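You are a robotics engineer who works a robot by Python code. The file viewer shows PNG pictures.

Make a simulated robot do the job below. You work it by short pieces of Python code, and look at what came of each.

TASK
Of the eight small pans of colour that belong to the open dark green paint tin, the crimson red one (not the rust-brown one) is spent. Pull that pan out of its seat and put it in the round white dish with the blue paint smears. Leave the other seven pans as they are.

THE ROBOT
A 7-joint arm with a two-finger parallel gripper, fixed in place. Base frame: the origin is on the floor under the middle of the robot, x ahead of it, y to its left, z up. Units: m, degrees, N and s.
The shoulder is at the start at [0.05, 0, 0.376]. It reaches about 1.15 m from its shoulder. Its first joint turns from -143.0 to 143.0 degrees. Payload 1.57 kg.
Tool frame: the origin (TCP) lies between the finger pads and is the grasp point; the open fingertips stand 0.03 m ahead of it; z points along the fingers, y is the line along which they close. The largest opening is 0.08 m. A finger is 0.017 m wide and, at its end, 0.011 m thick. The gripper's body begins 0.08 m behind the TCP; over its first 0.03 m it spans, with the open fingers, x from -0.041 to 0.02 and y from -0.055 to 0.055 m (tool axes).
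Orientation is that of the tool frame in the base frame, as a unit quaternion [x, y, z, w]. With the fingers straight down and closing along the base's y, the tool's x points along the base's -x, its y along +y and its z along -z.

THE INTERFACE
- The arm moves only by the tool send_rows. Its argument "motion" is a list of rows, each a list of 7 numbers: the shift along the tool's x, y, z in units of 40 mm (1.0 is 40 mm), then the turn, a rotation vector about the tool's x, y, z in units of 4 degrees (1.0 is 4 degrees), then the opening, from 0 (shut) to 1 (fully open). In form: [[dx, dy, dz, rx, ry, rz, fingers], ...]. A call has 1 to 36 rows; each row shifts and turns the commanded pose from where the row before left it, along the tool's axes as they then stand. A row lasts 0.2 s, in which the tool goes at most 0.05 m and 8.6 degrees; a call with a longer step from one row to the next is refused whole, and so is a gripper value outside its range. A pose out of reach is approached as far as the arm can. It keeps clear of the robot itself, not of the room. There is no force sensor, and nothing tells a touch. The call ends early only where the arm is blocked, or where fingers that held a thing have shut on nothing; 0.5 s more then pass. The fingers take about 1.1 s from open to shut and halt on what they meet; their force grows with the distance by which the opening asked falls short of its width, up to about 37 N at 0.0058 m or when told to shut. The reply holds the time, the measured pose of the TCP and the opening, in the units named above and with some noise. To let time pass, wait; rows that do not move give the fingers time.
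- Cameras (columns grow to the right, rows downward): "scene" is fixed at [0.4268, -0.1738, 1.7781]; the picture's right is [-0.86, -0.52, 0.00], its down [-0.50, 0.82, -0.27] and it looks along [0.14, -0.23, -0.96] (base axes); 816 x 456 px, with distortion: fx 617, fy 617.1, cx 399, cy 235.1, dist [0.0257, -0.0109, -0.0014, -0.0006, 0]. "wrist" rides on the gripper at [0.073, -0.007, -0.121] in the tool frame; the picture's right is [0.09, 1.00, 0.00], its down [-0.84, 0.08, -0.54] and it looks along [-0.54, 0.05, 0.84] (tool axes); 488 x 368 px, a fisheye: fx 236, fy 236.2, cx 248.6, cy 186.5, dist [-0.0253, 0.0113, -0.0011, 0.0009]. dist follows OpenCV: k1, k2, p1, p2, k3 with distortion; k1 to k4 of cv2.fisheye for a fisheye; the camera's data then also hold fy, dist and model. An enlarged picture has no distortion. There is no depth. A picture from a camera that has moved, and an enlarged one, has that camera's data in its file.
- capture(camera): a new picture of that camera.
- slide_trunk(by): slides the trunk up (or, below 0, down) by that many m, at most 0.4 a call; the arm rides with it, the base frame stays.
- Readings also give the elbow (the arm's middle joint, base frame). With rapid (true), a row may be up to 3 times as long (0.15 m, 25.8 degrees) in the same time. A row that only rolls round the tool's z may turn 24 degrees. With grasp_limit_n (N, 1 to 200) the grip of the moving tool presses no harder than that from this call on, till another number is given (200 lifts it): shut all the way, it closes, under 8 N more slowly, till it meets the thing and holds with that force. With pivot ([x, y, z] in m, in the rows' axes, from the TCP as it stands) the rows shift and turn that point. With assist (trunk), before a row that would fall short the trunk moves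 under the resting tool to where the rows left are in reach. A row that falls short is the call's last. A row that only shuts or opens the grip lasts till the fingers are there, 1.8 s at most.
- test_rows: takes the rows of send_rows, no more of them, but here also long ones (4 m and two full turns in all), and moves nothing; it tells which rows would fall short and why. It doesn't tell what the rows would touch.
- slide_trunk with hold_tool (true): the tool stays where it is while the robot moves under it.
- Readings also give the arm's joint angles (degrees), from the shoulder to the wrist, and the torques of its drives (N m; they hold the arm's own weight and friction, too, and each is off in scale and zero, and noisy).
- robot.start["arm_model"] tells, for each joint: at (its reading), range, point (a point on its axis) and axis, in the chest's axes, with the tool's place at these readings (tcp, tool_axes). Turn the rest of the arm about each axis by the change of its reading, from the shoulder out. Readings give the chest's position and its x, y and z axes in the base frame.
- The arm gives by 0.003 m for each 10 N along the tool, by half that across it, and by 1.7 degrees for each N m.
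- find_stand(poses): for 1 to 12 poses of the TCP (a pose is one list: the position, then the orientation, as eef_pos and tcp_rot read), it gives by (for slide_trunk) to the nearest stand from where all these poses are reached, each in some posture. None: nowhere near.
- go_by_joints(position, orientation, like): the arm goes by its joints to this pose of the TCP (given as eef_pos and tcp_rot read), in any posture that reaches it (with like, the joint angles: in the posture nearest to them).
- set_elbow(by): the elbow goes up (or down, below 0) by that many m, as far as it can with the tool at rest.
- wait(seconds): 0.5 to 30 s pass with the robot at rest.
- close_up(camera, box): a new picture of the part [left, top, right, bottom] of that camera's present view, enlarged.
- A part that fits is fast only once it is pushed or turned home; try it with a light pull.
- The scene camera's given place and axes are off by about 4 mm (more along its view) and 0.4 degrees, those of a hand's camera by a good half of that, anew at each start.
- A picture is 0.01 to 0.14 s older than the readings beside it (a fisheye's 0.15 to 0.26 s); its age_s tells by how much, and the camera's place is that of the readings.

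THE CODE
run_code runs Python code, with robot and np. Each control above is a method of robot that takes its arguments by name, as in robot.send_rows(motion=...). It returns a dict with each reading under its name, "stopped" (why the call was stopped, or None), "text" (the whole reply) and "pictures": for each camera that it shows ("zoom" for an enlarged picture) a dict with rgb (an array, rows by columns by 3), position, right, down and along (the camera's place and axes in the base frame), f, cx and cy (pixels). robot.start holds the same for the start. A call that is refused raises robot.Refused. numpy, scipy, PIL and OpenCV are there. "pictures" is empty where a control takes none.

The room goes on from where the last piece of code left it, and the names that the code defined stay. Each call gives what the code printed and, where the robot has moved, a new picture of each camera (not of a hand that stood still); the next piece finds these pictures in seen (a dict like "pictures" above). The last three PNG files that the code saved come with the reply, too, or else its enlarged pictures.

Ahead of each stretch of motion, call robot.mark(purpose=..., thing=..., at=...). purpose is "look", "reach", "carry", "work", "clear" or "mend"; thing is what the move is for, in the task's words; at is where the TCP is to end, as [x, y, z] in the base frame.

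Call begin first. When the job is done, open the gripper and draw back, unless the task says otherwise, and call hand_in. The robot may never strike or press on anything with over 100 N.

Request:
begin()

```text
The code runs in /workdir/runs/start0.
clock: 0.0
eef_pos: [0.4938, 0.1967, 0.7362]
tcp_rot: [-0.001, 1.0, 0.0, -0.001]
width: 0.0801
joint angles: [-27.5, 7.1, 1.8, 10.4, -3.8, 39.0, 24.5]
joint torques: [-0.19, -8.84, -1.4, -3.46, 0.12, 0.12, -0.03]
elbow: [0.2786, 0.0989, 0.9631]
trunk travel left (down, up): [-0.096, 0.114]
chest position: [0.0009, 0.001, 0.4612]
chest axes: [[1.0, 0.0, -0.0013], [0.0, 1.0, -0.0018], [0.0013, 0.0018, 1.0]]
at 0 s; pictures: scene, wrist
```

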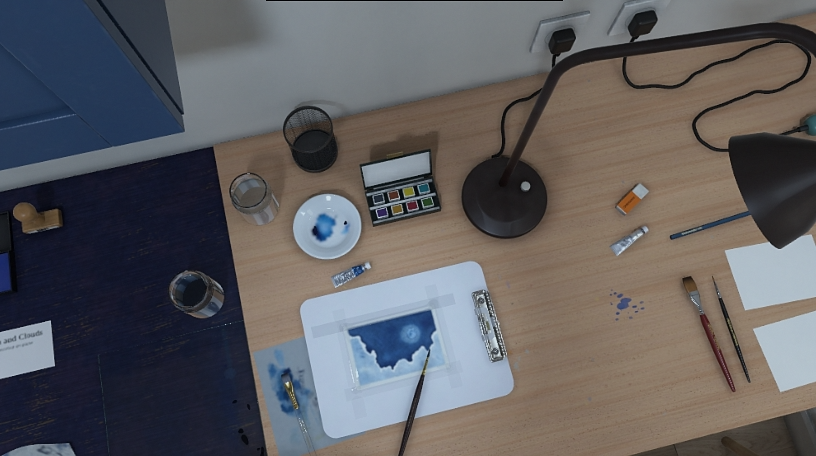

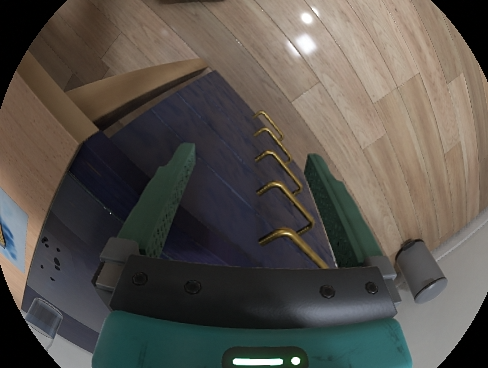

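```python
print(robot.start.keys())
print(robot.start['arm_model'])
for k,v in robot.start['pictures'].items():
    print(k,{a:b for a,b in v.items() if a!='rgb'})
r=robot.close_up(camera='scene',box=[340,140,470,240])
z1=r['pictures']['zoom']; print({a:b for a,b in z1.items() if a!='rgb'}, z1['rgb'].shape)
r=robot.close_up(camera='scene',box=[210,90,570,300])
z2=r['pictures']['zoom']; print({a:b for a,b in z2.items() if a!='rgb'})
print(r['text'])
```

```text
dict_keys(['stopped', 'text', 'clock', 'eef_pos', 'tcp_rot', 'width', 'joint angles', 'joint torques', 'elbow', 'trunk travel left (down, up)', 'chest position', 'chest axes', 'pictures', 'arm_model'])
{'at': [-27.53, 7.11, 1.83, 10.36, -3.79, 39.05, 24.5], 'range': [[-141.0, 141.0], [-24.0, 37.0], [-36.0, 36.0], [-17.0, 37.0], [-164.0, 164.0], [-39.0, 39.0], [-172.0, 172.0]], 'point': [[0.0495, -0.0007, -0.0847], [0.0728, 0.0112, 0.1416], [0.1201, 0.0331, 0.2757], [0.2778, 0.0954, 0.5011], [0.336, 0.1218, 0.5341], [0.4926, 0.1931, 0.4925], [0.4927, 0.1933, 0.4325]], 'axis': [[0.0013, 0.0018, -1.0], [-1.3866, 2.6603, 0.0031], [1.653, 0.8624, -0.7239], [-1.7627, 3.5825, 0.2427], [0.8096, 0.3673, 0.4578], [-1.2421, 2.7308, 0.0056], [0.0008, 0.0024, -1.0]], 'slides': [False, False, False, False, False, False, False], 'tcp': [0.4928, 0.1936, 0.2775], 'tool_axes': [[-1.0, 0.0008, -0.0008], [0.0008, 1.0, 0.0024], [0.0008, 0.0024, -1.0]]}
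scene {'position': array([ 0.4268, -0.1738,  1.7781]), 'right': array([-0.8553, -0.5181,  0.    ]), 'down': array([-0.4994,  0.8245, -0.2661]), 'along': array([ 0.1379, -0.2276, -0.9639]), 'f': 617.0, 'cx': 399.0, 'cy': 235.1, 'fy': 617.1, 'dist': array([ 0.0257, -0.0109, -0.0014, -0.0006,  0.    ]), 'model': 'radial', 'age_s': 0.048}
wrist {'position': array([0.4239, 0.1901, 0.8585]), 'right': array([-9.240e-02,  9.957e-01, -9.000e-04]), 'down': array([0.8377, 0.0782, 0.5405]), 'along': array([ 0.5382,  0.0492, -0.8413]), 'f': 236.0, 'cx': 248.6, 'cy': 186.5, 'fy': 236.2, 'dist': array([-0.0253,  0.0113, -0.0011,  0.0009]), 'model': 'fisheye', 'age_s': 0.225}
{'position': array([ 0.4268, -0.1738,  1.7781]), 'right': array([-0.8553, -0.5181,  0.    ]), 'down': array([-0.4994,  0.8245, -0.2661]), 'along': array([ 0.1379, -0.2276, -0.9639]), 'f': 2795.0, 'cx': 380.7, 'cy': 430.2, 'age_s': 0.048} (453, 816, 3)
{'position': array([ 0.4268, -0.1738,  1.7781]), 'right': array([-0.8553, -0.5181,  0.    ]), 'down': array([-0.4994,  0.8245, -0.2661]), 'along': array([ 0.1379, -0.2276, -0.9639]), 'f': 1332.3, 'cx': 427.0, 'cy': 312.4, 'age_s': 0.048}
2.16 times; it has an f, cx and cy of its own
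at 0 s; pictures: 002_zoom.png, 003_zoom.png
```

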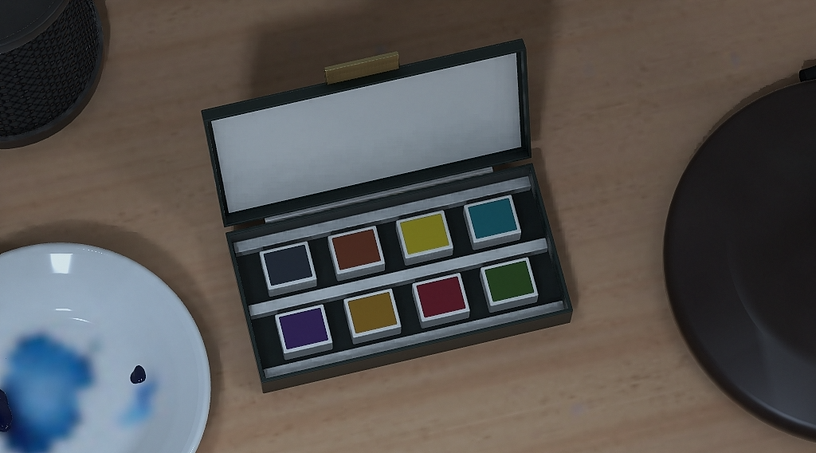

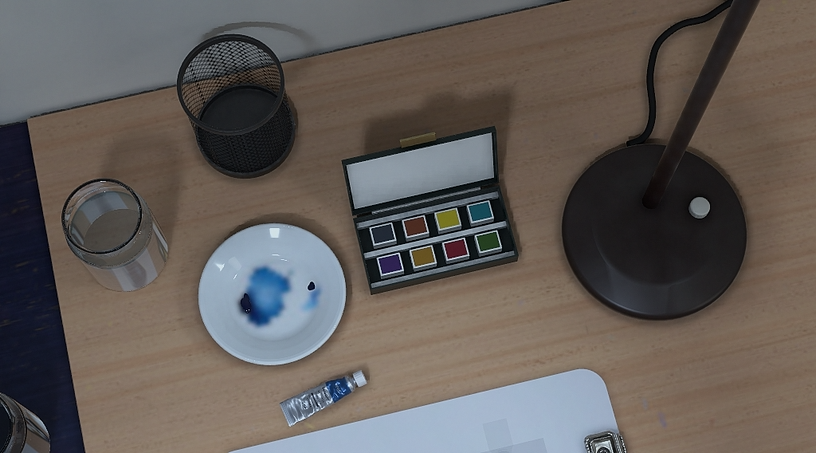

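```python
import cv2
from PIL import Image
from scipy.spatial.transform import Rotation as R
S0=robot.start['pictures']['scene']; W0=robot.start['pictures']['wrist']
def ray(p,u,v):
    if 'model' in p and p['model']=='fisheye':
        K=np.array([[p['f'],0,p['cx']],[0,p['fy'],p['cy']],[0,0,1.]])
        x,y=cv2.fisheye.undistortPoints(np.array([[[u,v]]],float),K,np.array(p['dist'],float))[0,0]
    elif 'dist' in p:
        K=np.array([[p['f'],0,p['cx']],[0,p['fy'],p['cy']],[0,0,1.]])
        x,y=cv2.undistortPoints(np.array([[[u,v]]],float),K,np.array(p['dist'],float))[0,0]
    else:
        x=(u-p['cx'])/p['f']; y=(v-p['cy'])/p['f']
    d=x*np.array(p['right'])+y*np.array(p['down'])+np.array(p['along'])
    return np.array(p['position']),d/np.linalg.norm(d)
def onz(p,u,v,z):
    o,d=ray(p,u,v); return o+d*(z-o[2])/d[2]
def tri(obs):
    A=np.zeros((3,3));b=np.zeros(3);rs=[ray(*o) for o in obs]
    for o,d in rs:
        M=np.eye(3)-np.outer(d,d);A+=M;b+=M@o
    x=np.linalg.solve(A,b)
    return x,[np.linalg.norm(np.cross(x-o,d)) for o,d in rs]
def proj(p,X):
    X=np.atleast_2d(X)-p['position']
    c=np.stack([X@p['right'],X@p['down'],X@p['along']],1)
    if p.get('model')=='fisheye':
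        K=np.array([[p['f'],0,p['cx']],[0,p['fy'],p['cy']],[0,0,1.]])
        return cv2.fisheye.projectPoints(c[None],np.zeros(3),np.zeros(3),K,np.array(p['dist'],float))[0][0]
    if 'dist' in p:
        K=np.array([[p['f'],0,p['cx']],[0,p['fy'],p['cy']],[0,0,1.]])
        return cv2.projectPoints(c,np.zeros(3),np.zeros(3),K,np.array(p['dist'],float))[0][:,0]
    return np.stack([c[:,0]/c[:,2]*p['f']+p['cx'],c[:,1]/c[:,2]*p['f']+p['cy']],1)
za=robot.close_up(camera='scene',box=[180,320,420,456])['pictures']['zoom']
zb=robot.close_up(camera='wrist',box=[0,160,130,340])['pictures']['zoom']
print({a:b for a,b in zb.items() if a!='rgb'},zb['rgb'].shape)
```

```text
{'position': array([0.4239, 0.1901, 0.8585]), 'right': array([-9.240e-02,  9.957e-01, -9.000e-04]), 'down': array([0.8377, 0.0782, 0.5405]), 'along': array([ 0.5382,  0.0492, -0.8413]), 'f': 208.5, 'cx': 447.0, 'cy': 40.6, 'age_s': 0.225} (488, 488, 3)
at 0 s; pictures: 004_zoom.png, 005_zoom.png
```

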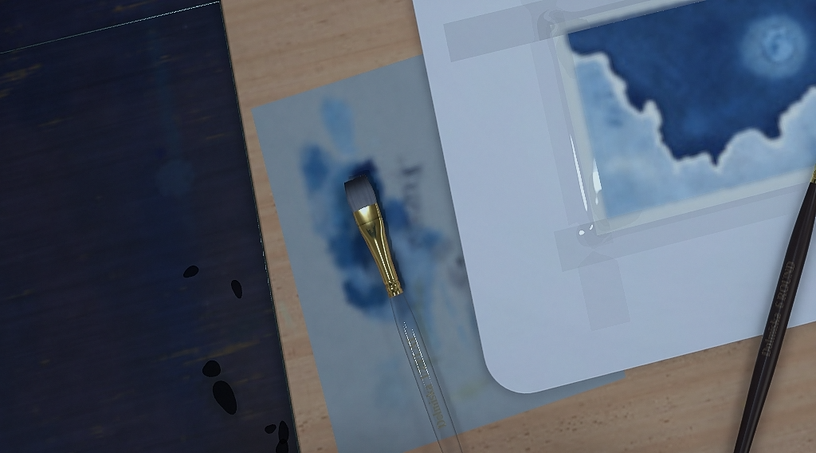

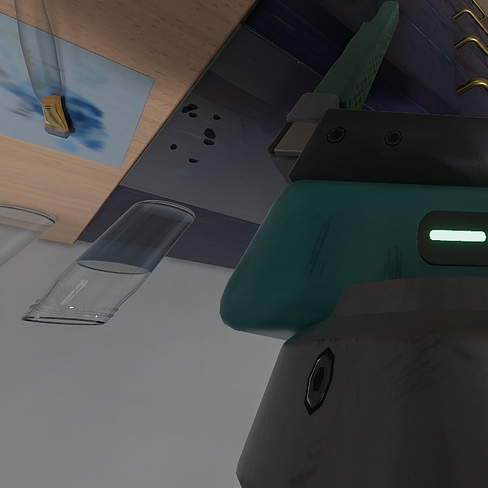

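```python
for a,b in [((252,107),(121,167)),((191,271),(193,160)),((237,289),(174,147)),((211,368),(209,142)),((225,397),(209,133)),((394,293),(50,97))]:
    print(tri([(za,*a),(zb,*b)]))
print(tri([(S0,214,146),(zb,74,243)]))
```

```text
(array([ 0.67636254, -0.12164347,  0.74911779]), [np.float64(0.001354487398309329), np.float64(0.0013544873983091824)])
(array([ 0.65680348, -0.04200117,  0.74849007]), [np.float64(0.0011491507217066955), np.float64(0.0011491507217065832)])
(array([ 0.63335846, -0.04640794,  0.74869721]), [np.float64(0.001640286372969415), np.float64(0.001640286372969582)])
(array([ 0.62283701, -0.01022356,  0.74839677]), [np.float64(0.0012544871124743721), np.float64(0.0012544871124743544)])
(array([ 0.60919015, -0.00317807,  0.74829007]), [np.float64(0.0007784757962343096), np.float64(0.0007784757962341829)])
(array([ 0.56568099, -0.08547633,  0.75382933]), [np.float64(0.0002067460454953089), np.float64(0.00020674604549532038)])
(array([ 0.94659875, -0.38486202,  0.74878887]), [np.float64(0.0029222086300370194), np.float64(0.002922208630037339)])
at 0 s; pictures: none, as the robot has not moved
```

```python
np.set_printoptions(precision=4,suppress=True)
ZT=0.749
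print('tin front bottom',onz(z1,264,392,ZT),onz(z1,572,321,ZT))
for nm,p in dict(purple=(304,326),ochre=(372,311),crim=(440,296),green=(508,280),dark=(288,264),rust=(356,249),yel=(424,233),teal=(492,218)).items():
    print(nm,onz(z1,*p,ZT+0.02))
print('dish',onz(z2,272,293,ZT+0.02), onz(z2,198,293,ZT+0.02),onz(z2,346,293,ZT+0.02))
print('lamp',onz(z2,655,232,ZT+0.01),onz(z2,562,232,ZT+0.01))
print('desk front edge',onz(S0,628,455,ZT),onz(S0,815,409,ZT))
print('wall',onz(S0,214,146,ZT),onz(S0,550,70,ZT))
print('wrist desk corner',onz(W0,81,143,ZT),onz(W0,20,75,ZT),onz(W0,100,170,ZT),onz(W0,130,205,ZT))
zc=robot.close_up(camera='scene',box=[360,175,450,230])['pictures']['zoom']
print({a:b for a,b in zc.items() if a!='rgb'})
zd=robot.close_up(camera='scene',box=[440,0,816,260])['pictures']['zoom']
ze=robot.close_up(camera='scene',box=[0,0,376,260])['pictures']['zoom']
```

```text
tin front bottom [ 0.6202 -0.4066  0.749 ] [ 0.5335 -0.4925  0.749 ]
purple [ 0.6172 -0.432   0.769 ]
ochre [ 0.5983 -0.4505  0.769 ]
crim [ 0.5793 -0.4689  0.769 ]
green [ 0.5605 -0.4878  0.769 ]
dark [ 0.6354 -0.4499  0.769 ]
rust [ 0.6164 -0.4685  0.769 ]
yel [ 0.5975 -0.4875  0.769 ]
teal [ 0.5784 -0.5062  0.769 ]
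dish [ 0.684  -0.3623  0.769 ] [ 0.7339 -0.332   0.769 ] [ 0.6341 -0.3925  0.769 ]
lamp [ 0.4501 -0.5673  0.759 ] [ 0.5143 -0.5285  0.759 ]
desk front edge [ 0.0811 -0.2966  0.749 ] [-0.1418 -0.5138  0.749 ]
wall [ 0.944  -0.3865  0.749 ] [ 0.4986 -0.8348  0.749 ]
wrist desk corner [0.4724 0.0935 0.749 ] [0.423  0.0427 0.749 ] [0.4904 0.1044 0.749 ] [0.5152 0.1216 0.749 ]
{'position': array([ 0.4268, -0.1738,  1.7781]), 'right': array([-0.8553, -0.5181,  0.    ]), 'down': array([-0.4994,  0.8245, -0.2661]), 'along': array([ 0.1379, -0.2276, -0.9639]), 'f': 5083.7, 'cx': 358.4, 'cy': 494.5, 'age_s': 0.048}
at 0 s; pictures: 006_zoom.png, 007_zoom.png, 008_zoom.png
```

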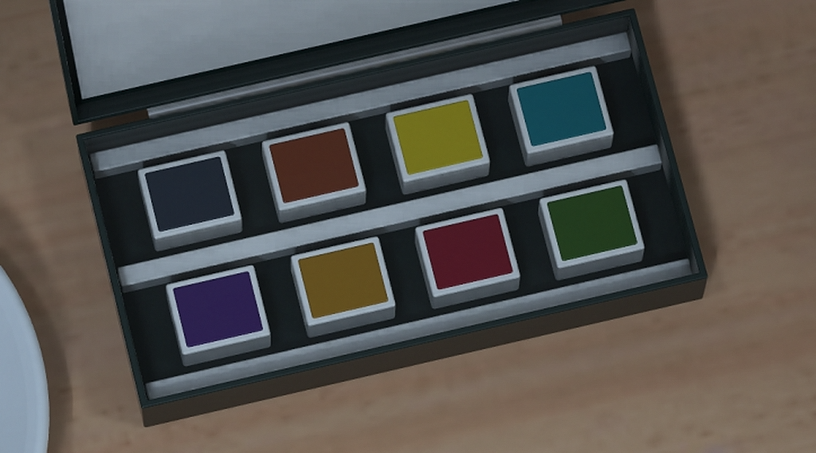

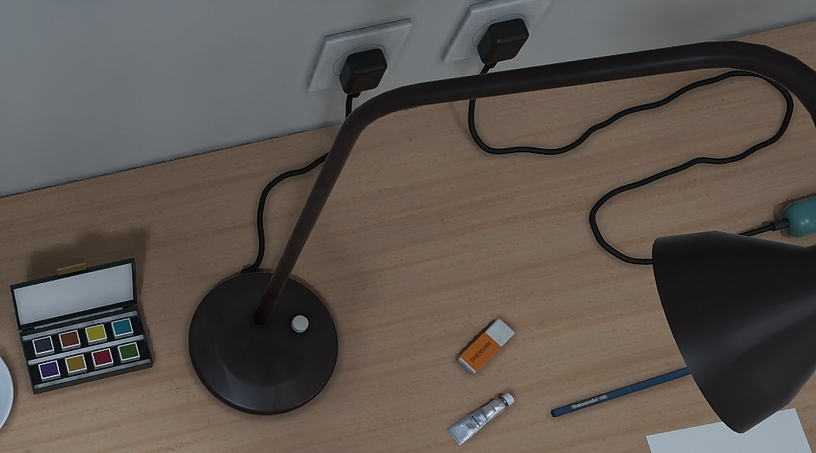

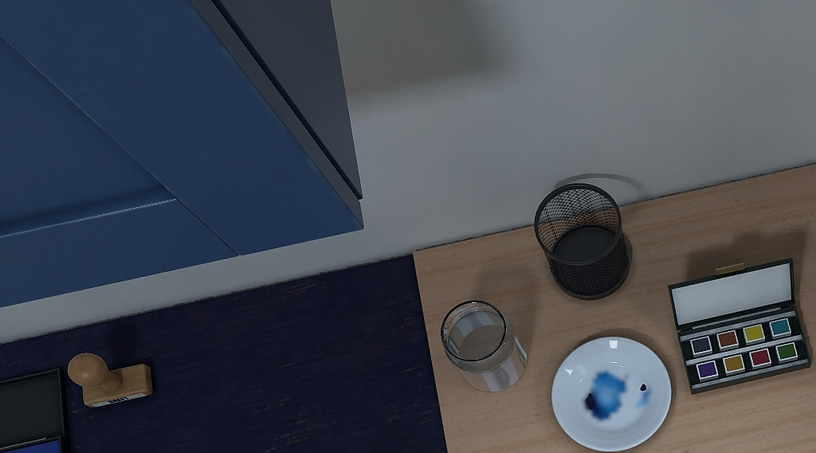

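```python
f1=robot.close_up(camera='wrist',box=[120,120,240,250])['pictures']['zoom']
f2=robot.close_up(camera='wrist',box=[280,130,400,260])['pictures']['zoom']
zf=robot.close_up(camera='scene',box=[392,183,444,216])['pictures']['zoom']
for p in (f1,f2,zf): print({a:b for a,b in p.items() if a!='rgb'})
```

```text
{'position': array([0.4239, 0.1901, 0.8585]), 'right': array([-0.0924,  0.9957, -0.0009]), 'down': array([0.8377, 0.0782, 0.5405]), 'along': array([ 0.5382,  0.0492, -0.8413]), 'f': 765.2, 'cx': 499.6, 'cy': 249.8, 'age_s': 0.225}
{'position': array([0.4239, 0.1901, 0.8585]), 'right': array([-0.0924,  0.9957, -0.0009]), 'down': array([0.8377, 0.0782, 0.5405]), 'along': array([ 0.5382,  0.0492, -0.8413]), 'f': 725.8, 'cx': -91.4, 'cy': 209.8, 'age_s': 0.225}
{'position': array([ 0.4268, -0.1738,  1.7781]), 'right': array([-0.8553, -0.5181,  0.    ]), 'down': array([-0.4994,  0.8245, -0.2661]), 'along': array([ 0.1379, -0.2276, -0.9639]), 'f': 8468.6, 'cx': 147.2, 'cy': 714.4, 'age_s': 0.048}
at 0 s; pictures: 009_zoom.png, 010_zoom.png, 011_zoom.png
```

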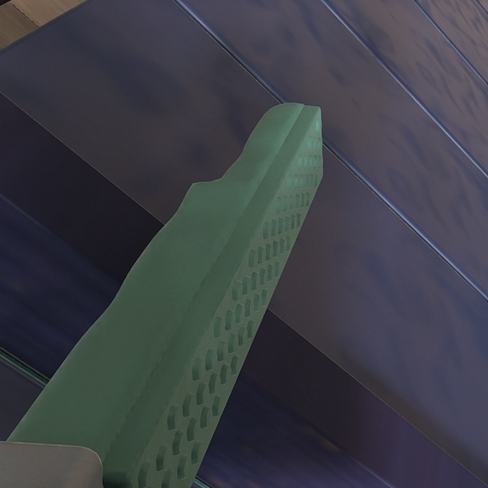

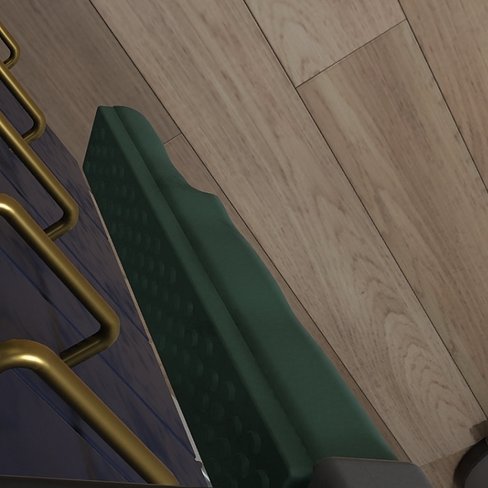

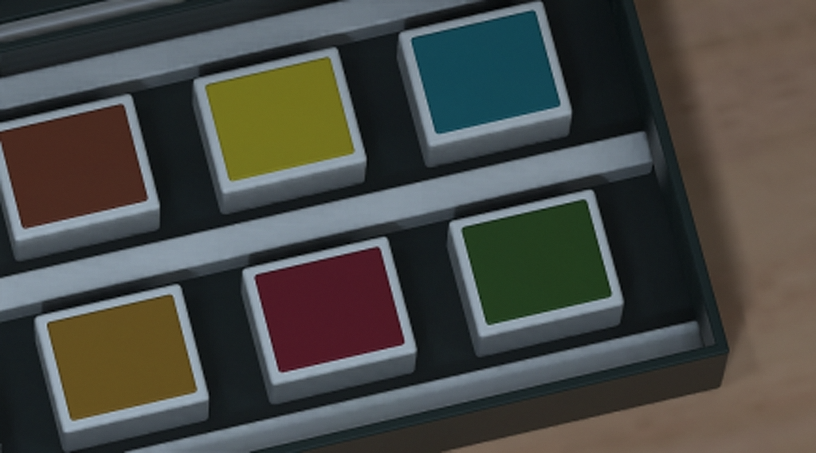

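```python
st=robot.start
def toolcam(p,rd):
    Rt=R.from_quat(rd['tcp_rot']).as_matrix(); t=np.array(rd['eef_pos'])
    q=dict(p); q['position']=Rt.T@(p['position']-t)
    for k in('right','down','along'): q[k]=Rt.T@p[k]
    return q
def onplane(p,u,v,ax,val):
    o,d=ray(p,u,v); return o+d*(val-o[ax])/d[ax]
t1=toolcam(f1,st); t2=toolcam(f2,st)
print({k:t1[k] for k in('position','right','down','along')})
print('left pad face')
for q in [(320,107),(323,175),(193,485),(135,470)]: print(q,onplane(t1,*q,1,-0.04)*1000)
print('right pad face')
for q in [(99,107),(83,170),(212,485),(290,470)]: print(q,onplane(t2,*q,1,0.04)*1000)
print('left side')
for q in [(320,107),(304,104),(285,103),(268,111),(252,132),(243,153),(222,178),(192,184),(175,214),(140,256),(108,308)]: print(q,onplane(t1,*q,0,0.007)*1000)
print('right side')
for q in [(99,107),(113,106),(128,107),(143,115),(160,137),(170,160),(192,187),(218,196),(235,225),(268,270)]: print(q,onplane(t2,*q,0,0.007)*1000)
U=np.array([0.709,0.705,0]);U/=np.linalg.norm(U);N=np.array([U[1],-U[0],0])
C0=np.array([0.5793,-0.4689,0])
def un(X): X=np.array(X)-C0; return np.array([X@U,X@N,X[2]])*1000
for nm,qs in dict(crim=[(242,268),(388,236),(416,343),(269,376)],yel=[(192,79),(336,47),(366,154),(220,186)],green=[(447,221),(593,189),(624,297),(475,329)],ochre=[(34,316),(179,284),(208,391),(60,424)]).items():
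    print(nm,[un(onz(zf,*q,0.767)).round(1) for q in qs])
```

```text
{'position': array([ 0.0702, -0.0065, -0.1222]), 'right': array([0.0904, 0.9959, 0.0011]), 'down': array([-0.8368,  0.0765, -0.5422]), 'along': array([-0.54  ,  0.0481,  0.8402])}
left pad face
(320, 107) [  2.1989 -40.      35.7475]
(323, 175) [-14.7656 -40.      36.1415]
(193, 485) [-15.2228 -40.     -53.1982]
(135, 470) [  1.8243 -40.     -65.4526]
right pad face
(99, 107) [ 8.2577 40.     20.5963]
(83, 170) [-7.3302 40.     20.59  ]
(212, 485) [ -6.9996  40.     -62.3618]
(290, 470) [  8.6806  40.     -72.012 ]
left side
(320, 107) [  7.     -37.6305  24.5917]
(304, 104) [  7.     -41.0429  25.4262]
(285, 103) [  7.     -44.8182  25.1128]
(268, 111) [  7.     -47.0663  20.4355]
(252, 132) [  7.     -47.4597  10.2512]
(243, 153) [  7.     -46.6459   1.3759]
(222, 178) [  7.     -47.3943  -8.3445]
(192, 184) [  7.     -51.3882 -11.1626]
(175, 214) [  7.     -50.7274 -20.8223]
(140, 256) [  7.     -51.3985 -32.6271]
(108, 308) [  7.     -50.747  -44.5668]
right side
(99, 107) [ 7.     40.944  23.4969]
(113, 106) [ 7.     44.3476 24.6884]
(128, 107) [ 7.     47.7548 24.8388]
(143, 115) [ 7.     50.1321 21.2094]
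(160, 137) [ 7.     50.8482 10.9227]
(170, 160) [ 7.     49.896   1.0399]
(192, 187) [ 7.     50.9129 -8.9292]
(218, 196) [  7.      54.8336 -11.4632]
(235, 225) [  7.      54.3437 -20.8146]
(268, 270) [  7.      54.7951 -33.1436]
crim [array([  8.9,   8.3, 767. ]), array([-10. ,   8.1, 767. ]), array([-10. ,  -6.5, 767. ]), array([  9. ,  -6.4, 767. ])]
yel [array([  9. ,  34.2, 767. ]), array([ -9.7,  34.1, 767. ]), array([ -9.9,  19.3, 767. ]), array([  9. ,  19.5, 767. ])]
green [array([-17.7,   8.2, 767. ]), array([-36.6,   8. , 767. ]), array([-36.8,  -6.8, 767. ]), array([-17.6,  -6.4, 767. ])]
ochre [array([ 35.8,   8.3, 767. ]), array([ 17.1,   8.1, 767. ]), array([ 16.9,  -6.5, 767. ]), array([ 35.9,  -6.3, 767. ])]
at 0 s; pictures: none, as the robot has not moved
```

```python
def rect(p,z,ur,nr,s=8,C=None):
    C=C0 if C is None else C
    us=np.arange(ur[1],ur[0],-1/s); ns=np.arange(nr[1],nr[0],-1/s)
    uu,nn=np.meshgrid(us,ns)
    X=C[None]+uu.reshape(-1,1)/1000*U+nn.reshape(-1,1)/1000*N; X[:,2]=z
    q=proj(p,X).reshape(*uu.shape,2).astype(np.float32)
    return cv2.remap(p['rgb'],q[...,0],q[...,1],cv2.INTER_CUBIC),us,ns
im,us,ns=rect(z1,0.767,(-60,90),(-35,110),6)
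im=np.clip((im/255.)**0.6*255,0,255).astype(np.uint8)
for n in range(-30,110,10):
    y=int((110-n)*6); cv2.line(im,(0,y),(25,y),(255,0,0),1); cv2.putText(im,str(n),(26,y+4),0,0.4,(255,0,0))
Image.fromarray(im).save('rect.png')
im,us,ns=rect(zc,0.767,(-55,25),(-28,55),11)
im2=np.clip((im/255.)**0.55*255,0,255).astype(np.uint8)
for n in range(-25,55,5):
    y=int((55-n)*11); cv2.line(im2,(0,y),(25,y),(255,0,0),1); cv2.putText(im2,str(n),(26,y+4),0,0.4,(255,0,0))
Image.fromarray(im2).save('rect2.png')
```

```text
at 0 s; pictures: rect.png, rect2.png
```

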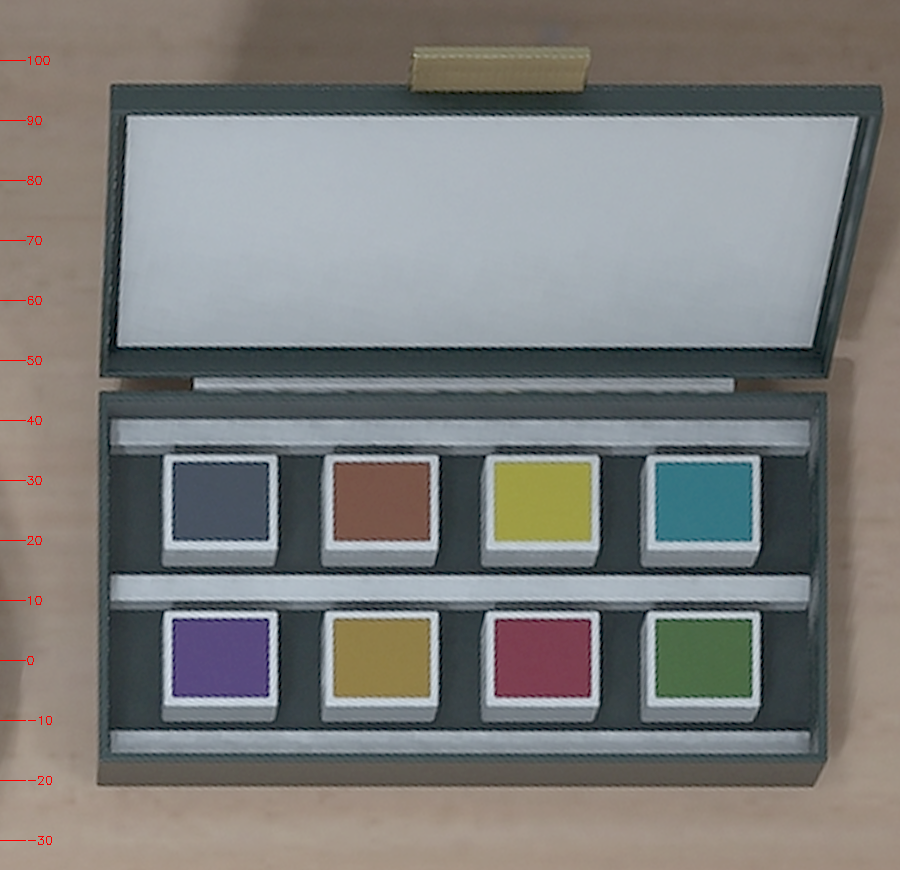

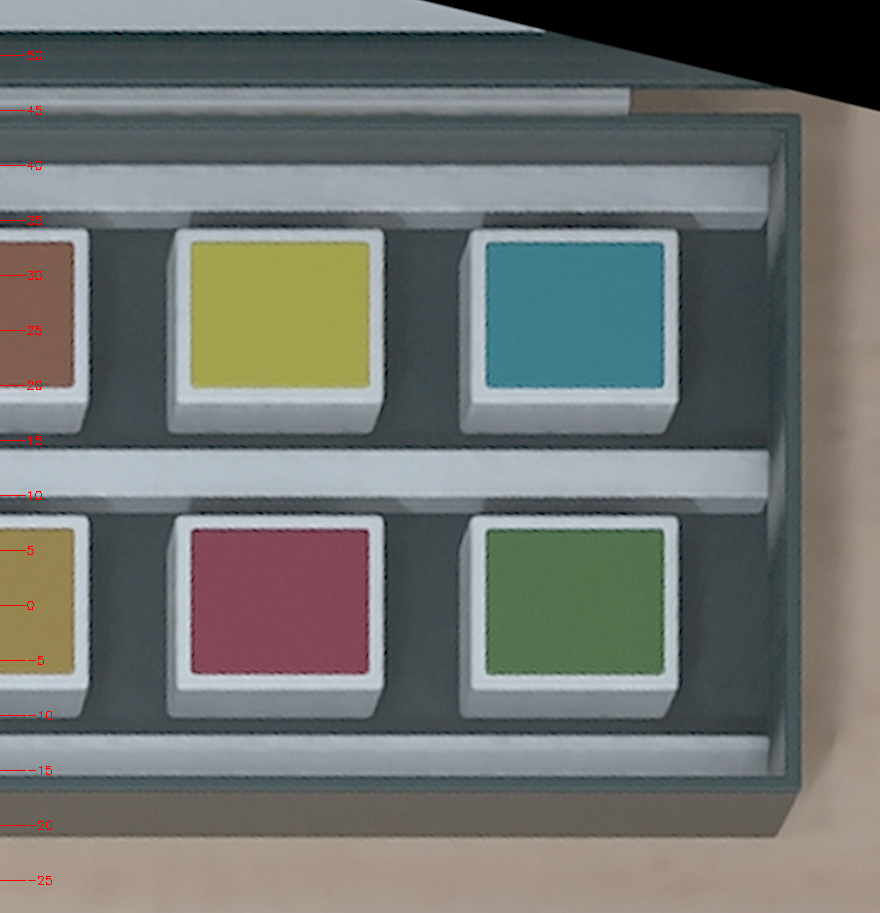

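```python
def stack(cam,box,n=6):
    ps=[robot.close_up(camera=cam,box=box)['pictures']['zoom'] for i in range(n)]
    p=dict(ps[0]); p['rgb']=np.mean([q['rgb'].astype(float) for q in ps],0).astype(np.uint8)
    for k in('position','right','down','along'): p[k]=np.mean([q[k] for q in ps],0)
    return p,ps
def save(p,name,g=0.6,s=2):
    im=p['rgb'] if isinstance(p,dict) else p
    im=np.clip((im/255.)**g*255,0,255).astype(np.uint8)
    im=cv2.resize(im,None,fx=s,fy=s,interpolation=cv2.INTER_CUBIC)
    Image.fromarray(im).save(name)
g1,ps=stack('wrist',[158,135,208,185]); print([q['position'] for q in ps])
g2,ps=stack('wrist',[295,145,345,195])
save(g1,'g1.png');save(g2,'g2.png')
for p in (g1,g2): print({a:b for a,b in p.items() if a!='rgb'})
```

```text
[array([0.4239, 0.1901, 0.8585]), array([0.4239, 0.1901, 0.8585]), array([0.4239, 0.1901, 0.8585]), array([0.4239, 0.1901, 0.8585]), array([0.4239, 0.1901, 0.8585]), array([0.4239, 0.1901, 0.8585])]
{'position': array([0.4239, 0.1901, 0.8585]), 'right': array([-0.0924,  0.9957, -0.0009]), 'down': array([0.8377, 0.0782, 0.5405]), 'along': array([ 0.5382,  0.0492, -0.8413]), 'f': 1820.5, 'cx': 778.1, 'cy': 462.9, 'age_s': 0.225}
{'position': array([0.4239, 0.1901, 0.8585]), 'right': array([-0.0924,  0.9957, -0.0009]), 'down': array([0.8377, 0.0782, 0.5405]), 'along': array([ 0.5382,  0.0492, -0.8413]), 'f': 1820.5, 'cx': -338.2, 'cy': 381.1, 'age_s': 0.225}
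at 0 s; pictures: g1.png, g2.png
```

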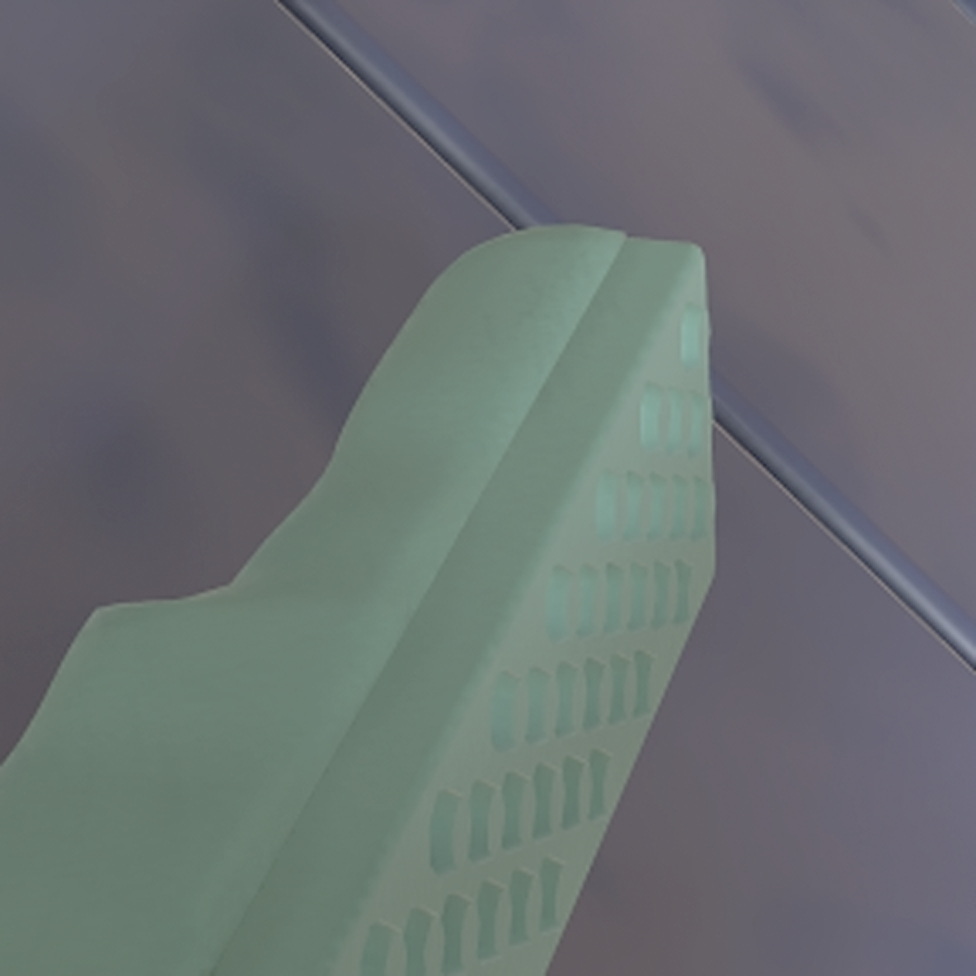

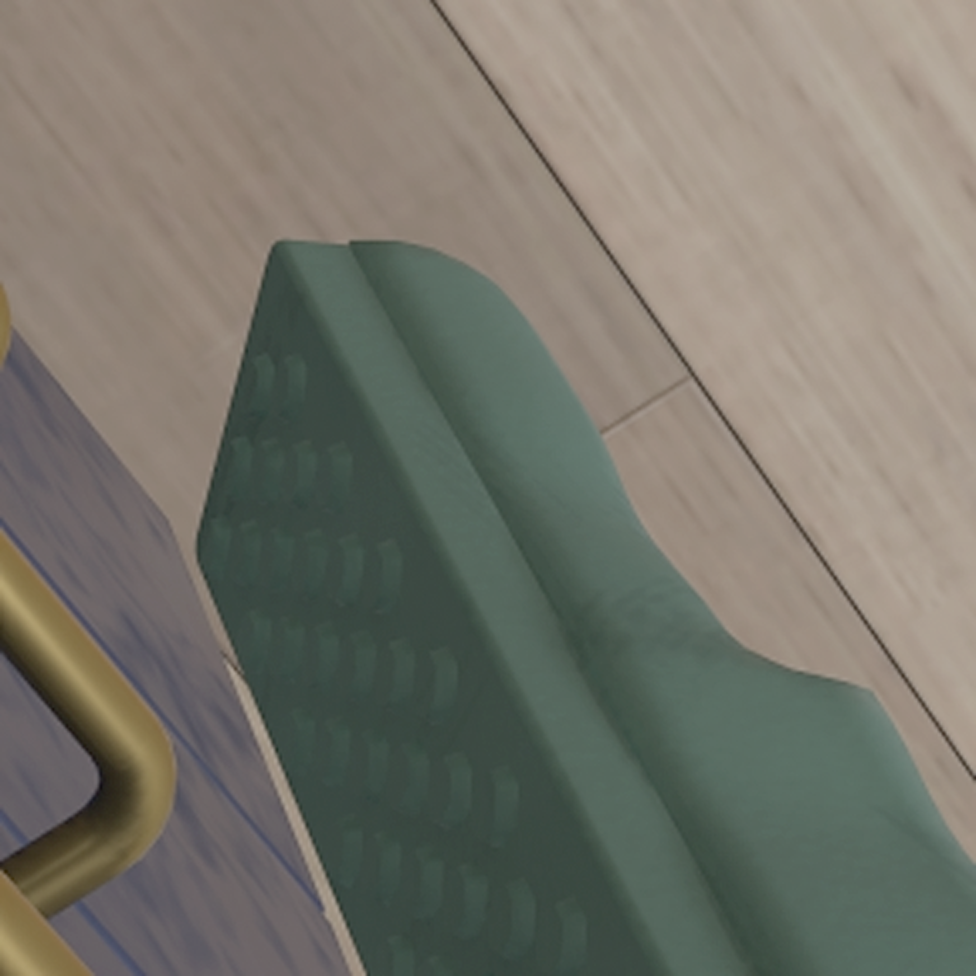

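```python
Z=np.array([0,0,1.])
def orient(phi,alpha,beta=0):
    p,a=np.radians([phi,alpha])
    y=np.cos(p)*U+np.sin(p)*N; t=-np.sin(p)*U+np.cos(p)*N
    z=np.sin(a)*t-np.cos(a)*Z; x=np.cross(y,z)
    M=np.stack([x,y,z],1)
    return R.from_rotvec(np.radians(beta)*t).as_matrix()@M
TIP=np.array([0.008,0,0.028])
def pose(P,M): return list(np.array(P)-M@TIP)+list(R.from_matrix(M).as_quat())
P=np.array([0.5803,-0.4708,0.757])
for phi in(-90,-40,0,40,90):
    for a in(0,10,20,25,30,35,45):
        r=robot.find_stand(poses=[pose(P,orient(phi,a)),pose(P+[0,0,0.03],orient(phi,a))])
        print(phi,a,r['text'][:110].replace('\n',' | '))
```

```text
-90 0 by: None
-90 10 by: None
-90 20 by: None
-90 25 by: None
-90 30 by: None
-90 35 by: None
-90 45 by: None
-40 0 by: None
-40 10 by: None
-40 20 by: None
-40 25 by: 0.1
-40 30 by: 0.1
-40 35 by: 0.1
-40 45 by: 0.1
0 0 by: None
0 10 by: None
0 20 by: 0.1
0 25 by: 0.1
0 30 by: 0.1
0 35 by: 0.1
0 45 by: 0.1
40 0 by: None
40 10 by: None
40 20 by: None
40 25 by: None
40 30 by: 0.1
40 35 by: 0.1
40 45 by: 0.1
90 0 by: None
90 10 by: None
90 20 by: None
90 25 by: None
90 30 by: None
90 35 by: None
90 45 by: None
at 0 s; pictures: scene, wrist
```

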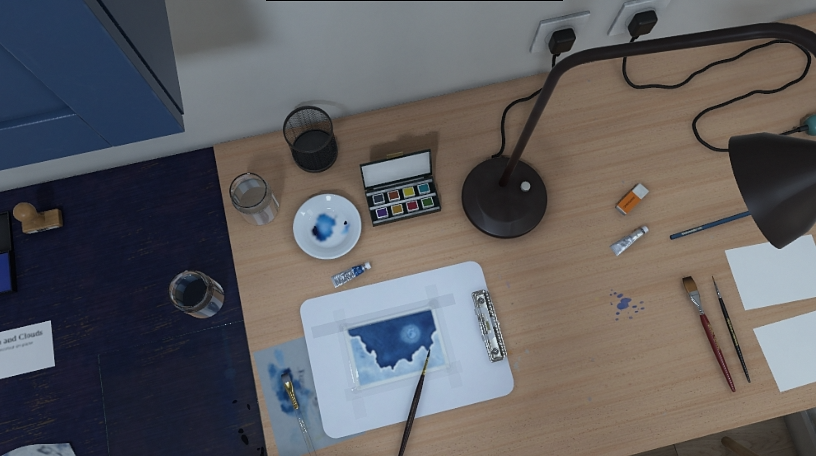

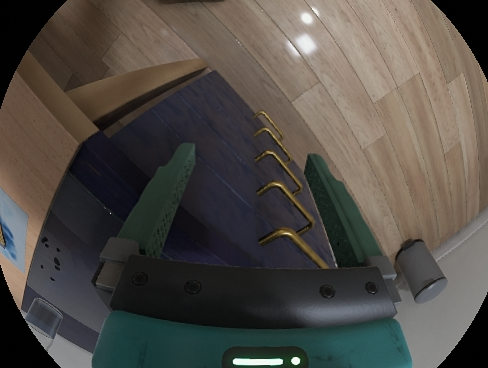

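```python
from scipy.spatial.transform import Slerp
from scipy.optimize import least_squares
AM=robot.start['arm_model']
def fk(q,chest):
    T=np.eye(4); pts=[]
    for i in range(7):
        p=np.array(AM['point'][i]); ax=np.array(AM['axis'][i])
        pts.append(T[:3,:3]@p+T[:3,3])
        Ri=R.from_rotvec(ax*np.radians(q[i]-AM['at'][i])).as_matrix()
        Ti=np.eye(4);Ti[:3,:3]=Ri;Ti[:3,3]=p-Ri@p; T=T@Ti
    tcp=T[:3,:3]@np.array(AM['tcp'])+T[:3,3]
    return np.array(pts)+chest,tcp+chest,T[:3,:3]@np.array(AM['tool_axes']).T
def ik(p,M,chest,q0):
    lo,hi=np.array(AM['range']).T
    def f(q):
        _,t,Rm=fk(q,chest); return np.r_[(t-p)*100,R.from_matrix(Rm@M.T).as_rotvec()*30,q[2]*0.002]
    s=least_squares(f,q0,bounds=(lo,hi)); return s.x,s.cost
ch=np.array([0.0009,0.001,0.4612+0.11])
for phi,a in[(-40,25),(-40,30),(-40,35),(-40,45),(40,35),(40,45),(0,30)]:
    M=orient(phi,a); q,c=ik(P-M@TIP,M,ch,[40,15,0,5,0,15,0])
    pts,_,_=fk(q,ch); a_,b_=un(pts[1])[1:],un(pts[3])[1:]; d=(b_-a_)/np.linalg.norm(b_-a_); e=np.array([-473,749])-a_
    print(phi,a,q.round(1),round(c,4),'edge clr',round(e[0]*d[1]-e[1]*d[0]),[un(x).round() for x in pts[[2,3,5]]])
def mkrows(p0,M0,poses,grips):
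    rows=[];p=np.array(p0);M=M0
    for (p1,M1),g in zip(poses,grips):
        rows.append([float(v) for v in np.r_[M.T@(p1-p)/0.04,np.degrees(R.from_matrix(M.T@M1).as_rotvec())/4,g]]); p,M=p1,M1
    return rows
def ease(n): 
    t=np.arange(1,n+1)/n; return 0.5-0.5*np.cos(np.pi*t)
def bez(ctrl,M0,M1,n):
    sl=Slerp([0,1],R.from_matrix([M0,M1])); out=[]
    for s in ease(n):
        c=np.array(ctrl,float)
        while len(c)>1: c=c[:-1]*(1-s)+c[1:]*s
        out.append((c[0],sl(min(s,1)).as_matrix()))
    return out
def show(r): print(r['text'])
```

```text
-40 25 [ 45.6  17.7   2.4  -2.6  16.2  39.  -34.7] 0.2368 edge clr 59 [array([ -48., -564.,  799.]), array([ -73., -302.,  901.]), array([-62., -79., 977.])]
-40 30 [ 51.6  16.5   0.    0.4  22.   35.4 -36. ] 0.0 edge clr 73 [array([ -63., -571.,  806.]), array([ -92., -317.,  925.]), array([-74., -86., 971.])]
-40 35 [ 53.5  15.   -0.    4.   25.3  31.2 -40.9] 0.0 edge clr 88 [array([ -66., -579.,  814.]), array([-102., -335.,  952.]), array([ -86., -100.,  961.])]
-40 45 [ 57.6  13.7  -0.    8.6  35.2  25.3 -52.5] 0.0 edge clr 102 [array([ -73., -588.,  821.]), array([-125., -357.,  975.]), array([-107., -125.,  934.])]
40 35 [ 27.5  16.3  -0.    1.7 -29.8  33.9  45.5] 0.0 edge clr 79 [array([  -6., -576.,  807.]), array([  71., -333.,  928.]), array([  85., -100.,  961.])]
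40 45 [ 23.3  14.8  -0.    6.9 -38.9  28.1  57.4] 0.0 edge clr 97 [array([   0., -587.,  816.]), array([  91., -360.,  957.]), array([ 106., -125.,  934.])]
0 30 [40.1 13.8  0.   5.  -2.6 29.6  4.4] 0.0 edge clr 99 [array([ -36., -584.,  821.]), array([ -16., -348.,  974.]), array([  -1., -113.,  971.])]
at 0 s; pictures: none, as the robot has not moved
```

```python
print('pole base',un(onz(S0,503,183,0.785)))
for z in(1.0,1.05,1.1,1.15,1.2):
    print(z,'bend',un(onz(S0,556,74,z)).round(),'head rim',un(onz(S0,729,145,z)).round(),un(onz(S0,778,247,z)).round())
print('ink jar',un(onz(S0,203,300,0.749)),'water jar',un(onz(S0,259,207,0.749)),'cup',un(onz(S0,314,150,0.749)),'dish',un(onz(z2,272,293,0.769)))
robot.mark(purpose='reach',thing='crimson red pan',at=[0.494,0.197,0.846])
r=robot.slide_trunk(by=0.11); show(r)
```

```text
pole base [-159.0531   -2.5466  785.    ]
1.0 bend [-220.   68. 1000.] head rim [-415.  -91. 1000.] [-423. -239. 1000.]
1.05 bend [-200.   43. 1050.] head rim [-382. -105. 1050.] [-389. -244. 1050.]
1.1 bend [-179.   18. 1100.] head rim [-349. -120. 1100.] [-356. -249. 1100.]
1.15 bend [-159.   -6. 1150.] head rim [-316. -134. 1150.] [-322. -254. 1150.]
1.2 bend [-138.  -31. 1200.] head rim [-282. -149. 1200.] [-288. -259. 1200.]
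ink jar [378.9898 -73.0834 749.    ] water jar [258.9652  66.5148 749.    ] cup [143.979 149.317 749.   ] dish [149.3989  -1.7788 769.    ]
clock: 1.8
eef_pos: [0.4947, 0.1957, 0.8469]
tcp_rot: [0.0, 1.0, 0.0, -0.002]
width: 0.0801
joint angles: [-27.1, 7.1, 1.6, 10.3, -3.4, 39.1, 24.4]
joint torques: [-1.01, -8.74, -1.57, -3.24, 0.13, -0.25, -0.03]
elbow: [0.2776, 0.097, 1.0731]
trunk travel left (down, up): [-0.206, 0.004]
chest position: [0.0006, 0.0006, 0.5698]
chest axes: [[1.0, 0.0, -0.0013], [0.0, 1.0, -0.0019], [0.0013, 0.0019, 1.0]]
at 2 s; pictures: scene, wrist
```

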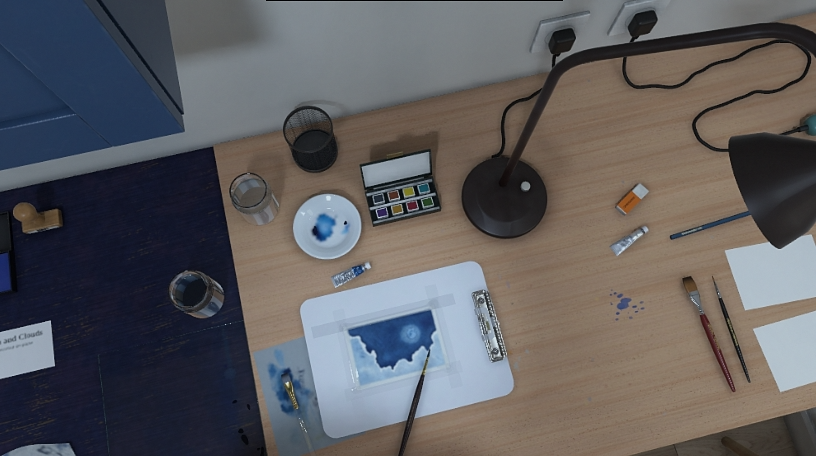

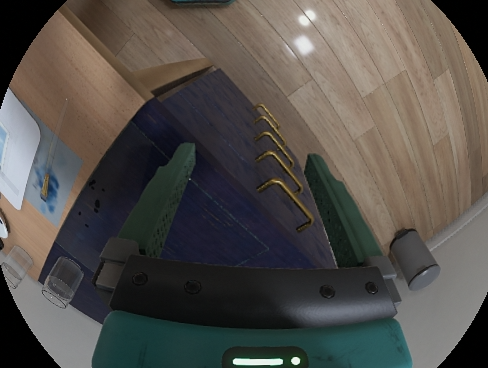

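```python
p0=np.array([0.4943,0.1958,0.8468]); M0=R.from_quat([-0.0004,1,0.0,-0.0013]).as_matrix()
M1=orient(-40,38); p1=P+np.array([0,0,0.008])-0.055*M1[:,2]-M1@TIP
n=22
poses=bez([p0,[0.56,0.03,0.88],[0.55,-0.25,0.89],p1],M0,M1,n)
rows=mkrows(p0,M0,poses,[1-(1-0.45)*s for s in ease(n)])
print(np.abs(np.array(rows)).max(0))
t=robot.test_rows(motion=rows); print(t['text'])
q=r['joint angles']
for p,M in poses[::3]:
    q,c=ik(p,M,ch,np.clip(q,*(np.array(AM['range']).T*0.999))); print(q.round(1),round(c,4))
```

```text
[0.1853 1.263  0.1327 0.0306 0.6782 0.0893 0.9972]
every row is in reach
[-24.1   7.2   0.1  10.4  -0.4  39.   23.8] 0.0
[-19.8   6.6   0.   10.8  -1.3  38.1  19.5] 0.0
[-9.5  5.4  0.  11.9 -2.1 35.9  9.8] 0.0
[ 8.1  4.7  0.  12.7  1.1 33.  -5.7] 0.0
[ 29.4   5.9   0.   12.   10.   30.7 -23.9] 0.0
[ 45.9   8.7   0.    9.8  20.   30.1 -37.2] 0.0
[ 54.8  11.6   0.    6.9  26.7  30.7 -42.7] 0.0
[ 57.4  12.8   0.    5.5  29.1  31.2 -43.6] 0.0
at 2 s; pictures: scene, wrist
```

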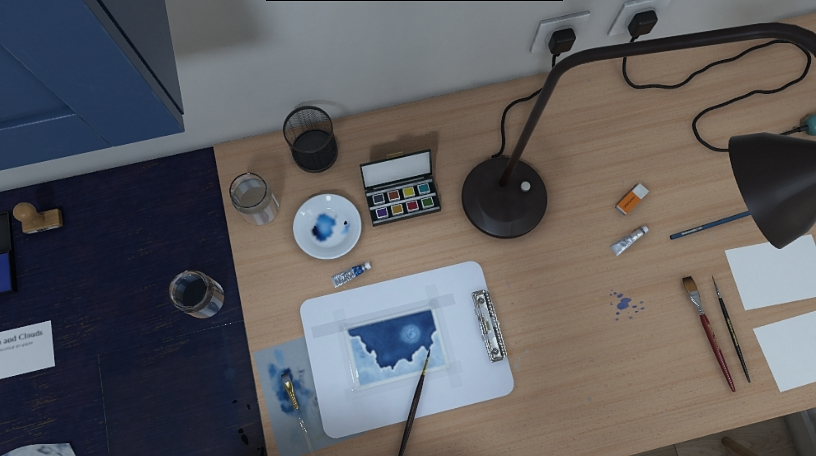

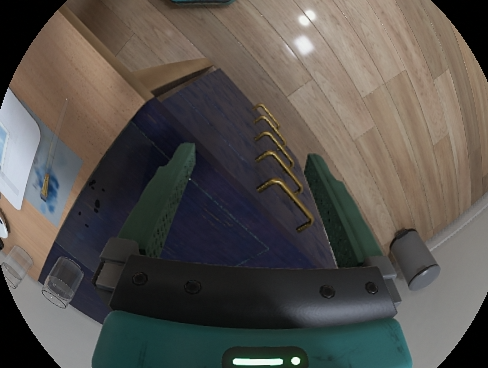

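```python
n=26
poses=bez([p0,[0.56,0.03,0.88],[0.55,-0.25,0.89],p1],M0,M1,n)
rows=mkrows(p0,M0,poses,[1-(1-0.45)*s for s in ease(n)])
robot.mark(purpose='reach',thing='crimson red pan',at=[float(v) for v in p1])
r=robot.send_rows(motion=rows); show(r); print(p1,R.from_matrix(M1).as_quat())
cmd=(p1,M1); r1=r
```

```text
clock: 8.2
eef_pos: [0.5331, -0.4672, 0.8364]
tcp_rot: [0.041, 0.944, -0.016, 0.326]
width: 0.0352
joint angles: [-2.5, 9.7, 27.1, 0.7, -21.6, 32.1, -50.1]
joint torques: [-1.19, -5.61, -13.03, -2.7, 1.22, -0.36, -0.03]
elbow: [0.2522, -0.2609, 0.9735]
joints allow a turn about the tool's z of: [220.0, -120.0]
trunk travel left (down, up): [-0.206, 0.004]
chest position: [0.0004, -0.0013, 0.5697]
chest axes: [[1.0, 0.0, -0.0011], [0.0, 1.0, 0.001], [0.0011, -0.001, 1.0]]
[ 0.5357 -0.4668  0.8353] [ 0.0426  0.9446 -0.0147  0.3252]
at 8 s; pictures: scene, wrist
```

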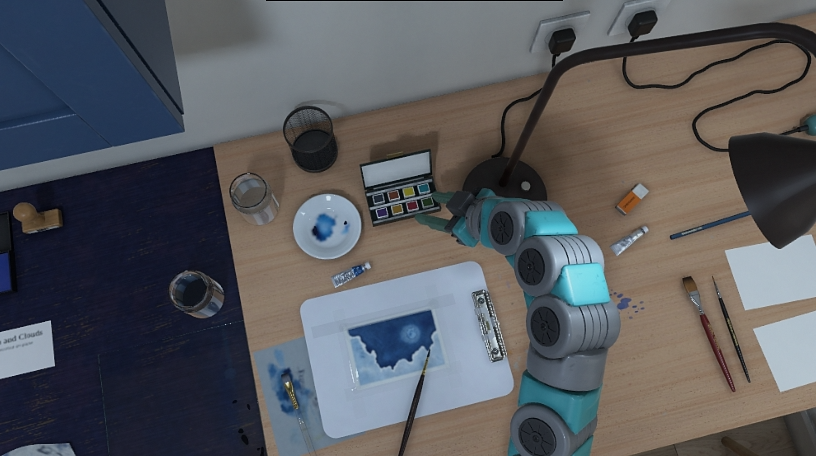

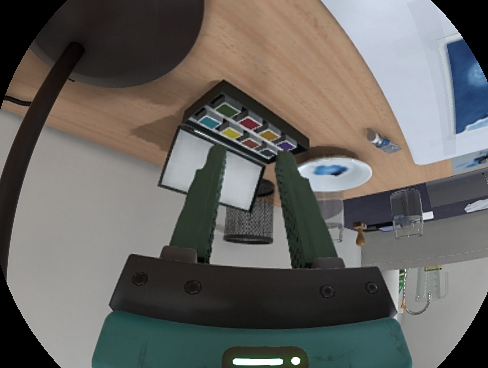

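```python
w1,_=stack('wrist',[180,70,316,170],3)
w2,_=stack('wrist',[218,90,282,154],3)
s1,_=stack('scene',[395,180,475,235],3)
save(w1,'a.png',0.7);save(w2,'b.png',0.7);save(s1,'c.png',0.6,1.5)
for p in (w1,w2,s1): print({a:b for a,b in p.items() if a!='rgb'})
```

```text
{'position': array([ 0.4031, -0.4633,  0.8886]), 'right': array([ 0.019 ,  0.998 , -0.0599]), 'down': array([0.3316, 0.0502, 0.9421]), 'along': array([ 0.9432, -0.0378, -0.3301]), 'f': 746.2, 'cx': 246.1, 'cy': 479.0, 'age_s': 0.228}
{'position': array([ 0.4031, -0.4633,  0.8886]), 'right': array([ 0.019 ,  0.998 , -0.0599]), 'down': array([0.3316, 0.0502, 0.9421]), 'along': array([ 0.9432, -0.0378, -0.3301]), 'f': 1627.2, 'cx': 233.4, 'cy': 713.2, 'age_s': 0.228}
{'position': array([ 0.4268, -0.1738,  1.7781]), 'right': array([-0.8553, -0.5181,  0.    ]), 'down': array([-0.4994,  0.8245, -0.2661]), 'along': array([ 0.1379, -0.2276, -0.9639]), 'f': 5076.1, 'cx': 111.9, 'cy': 453.2, 'age_s': 0.017}
at 8 s; pictures: a.png, b.png, c.png
```

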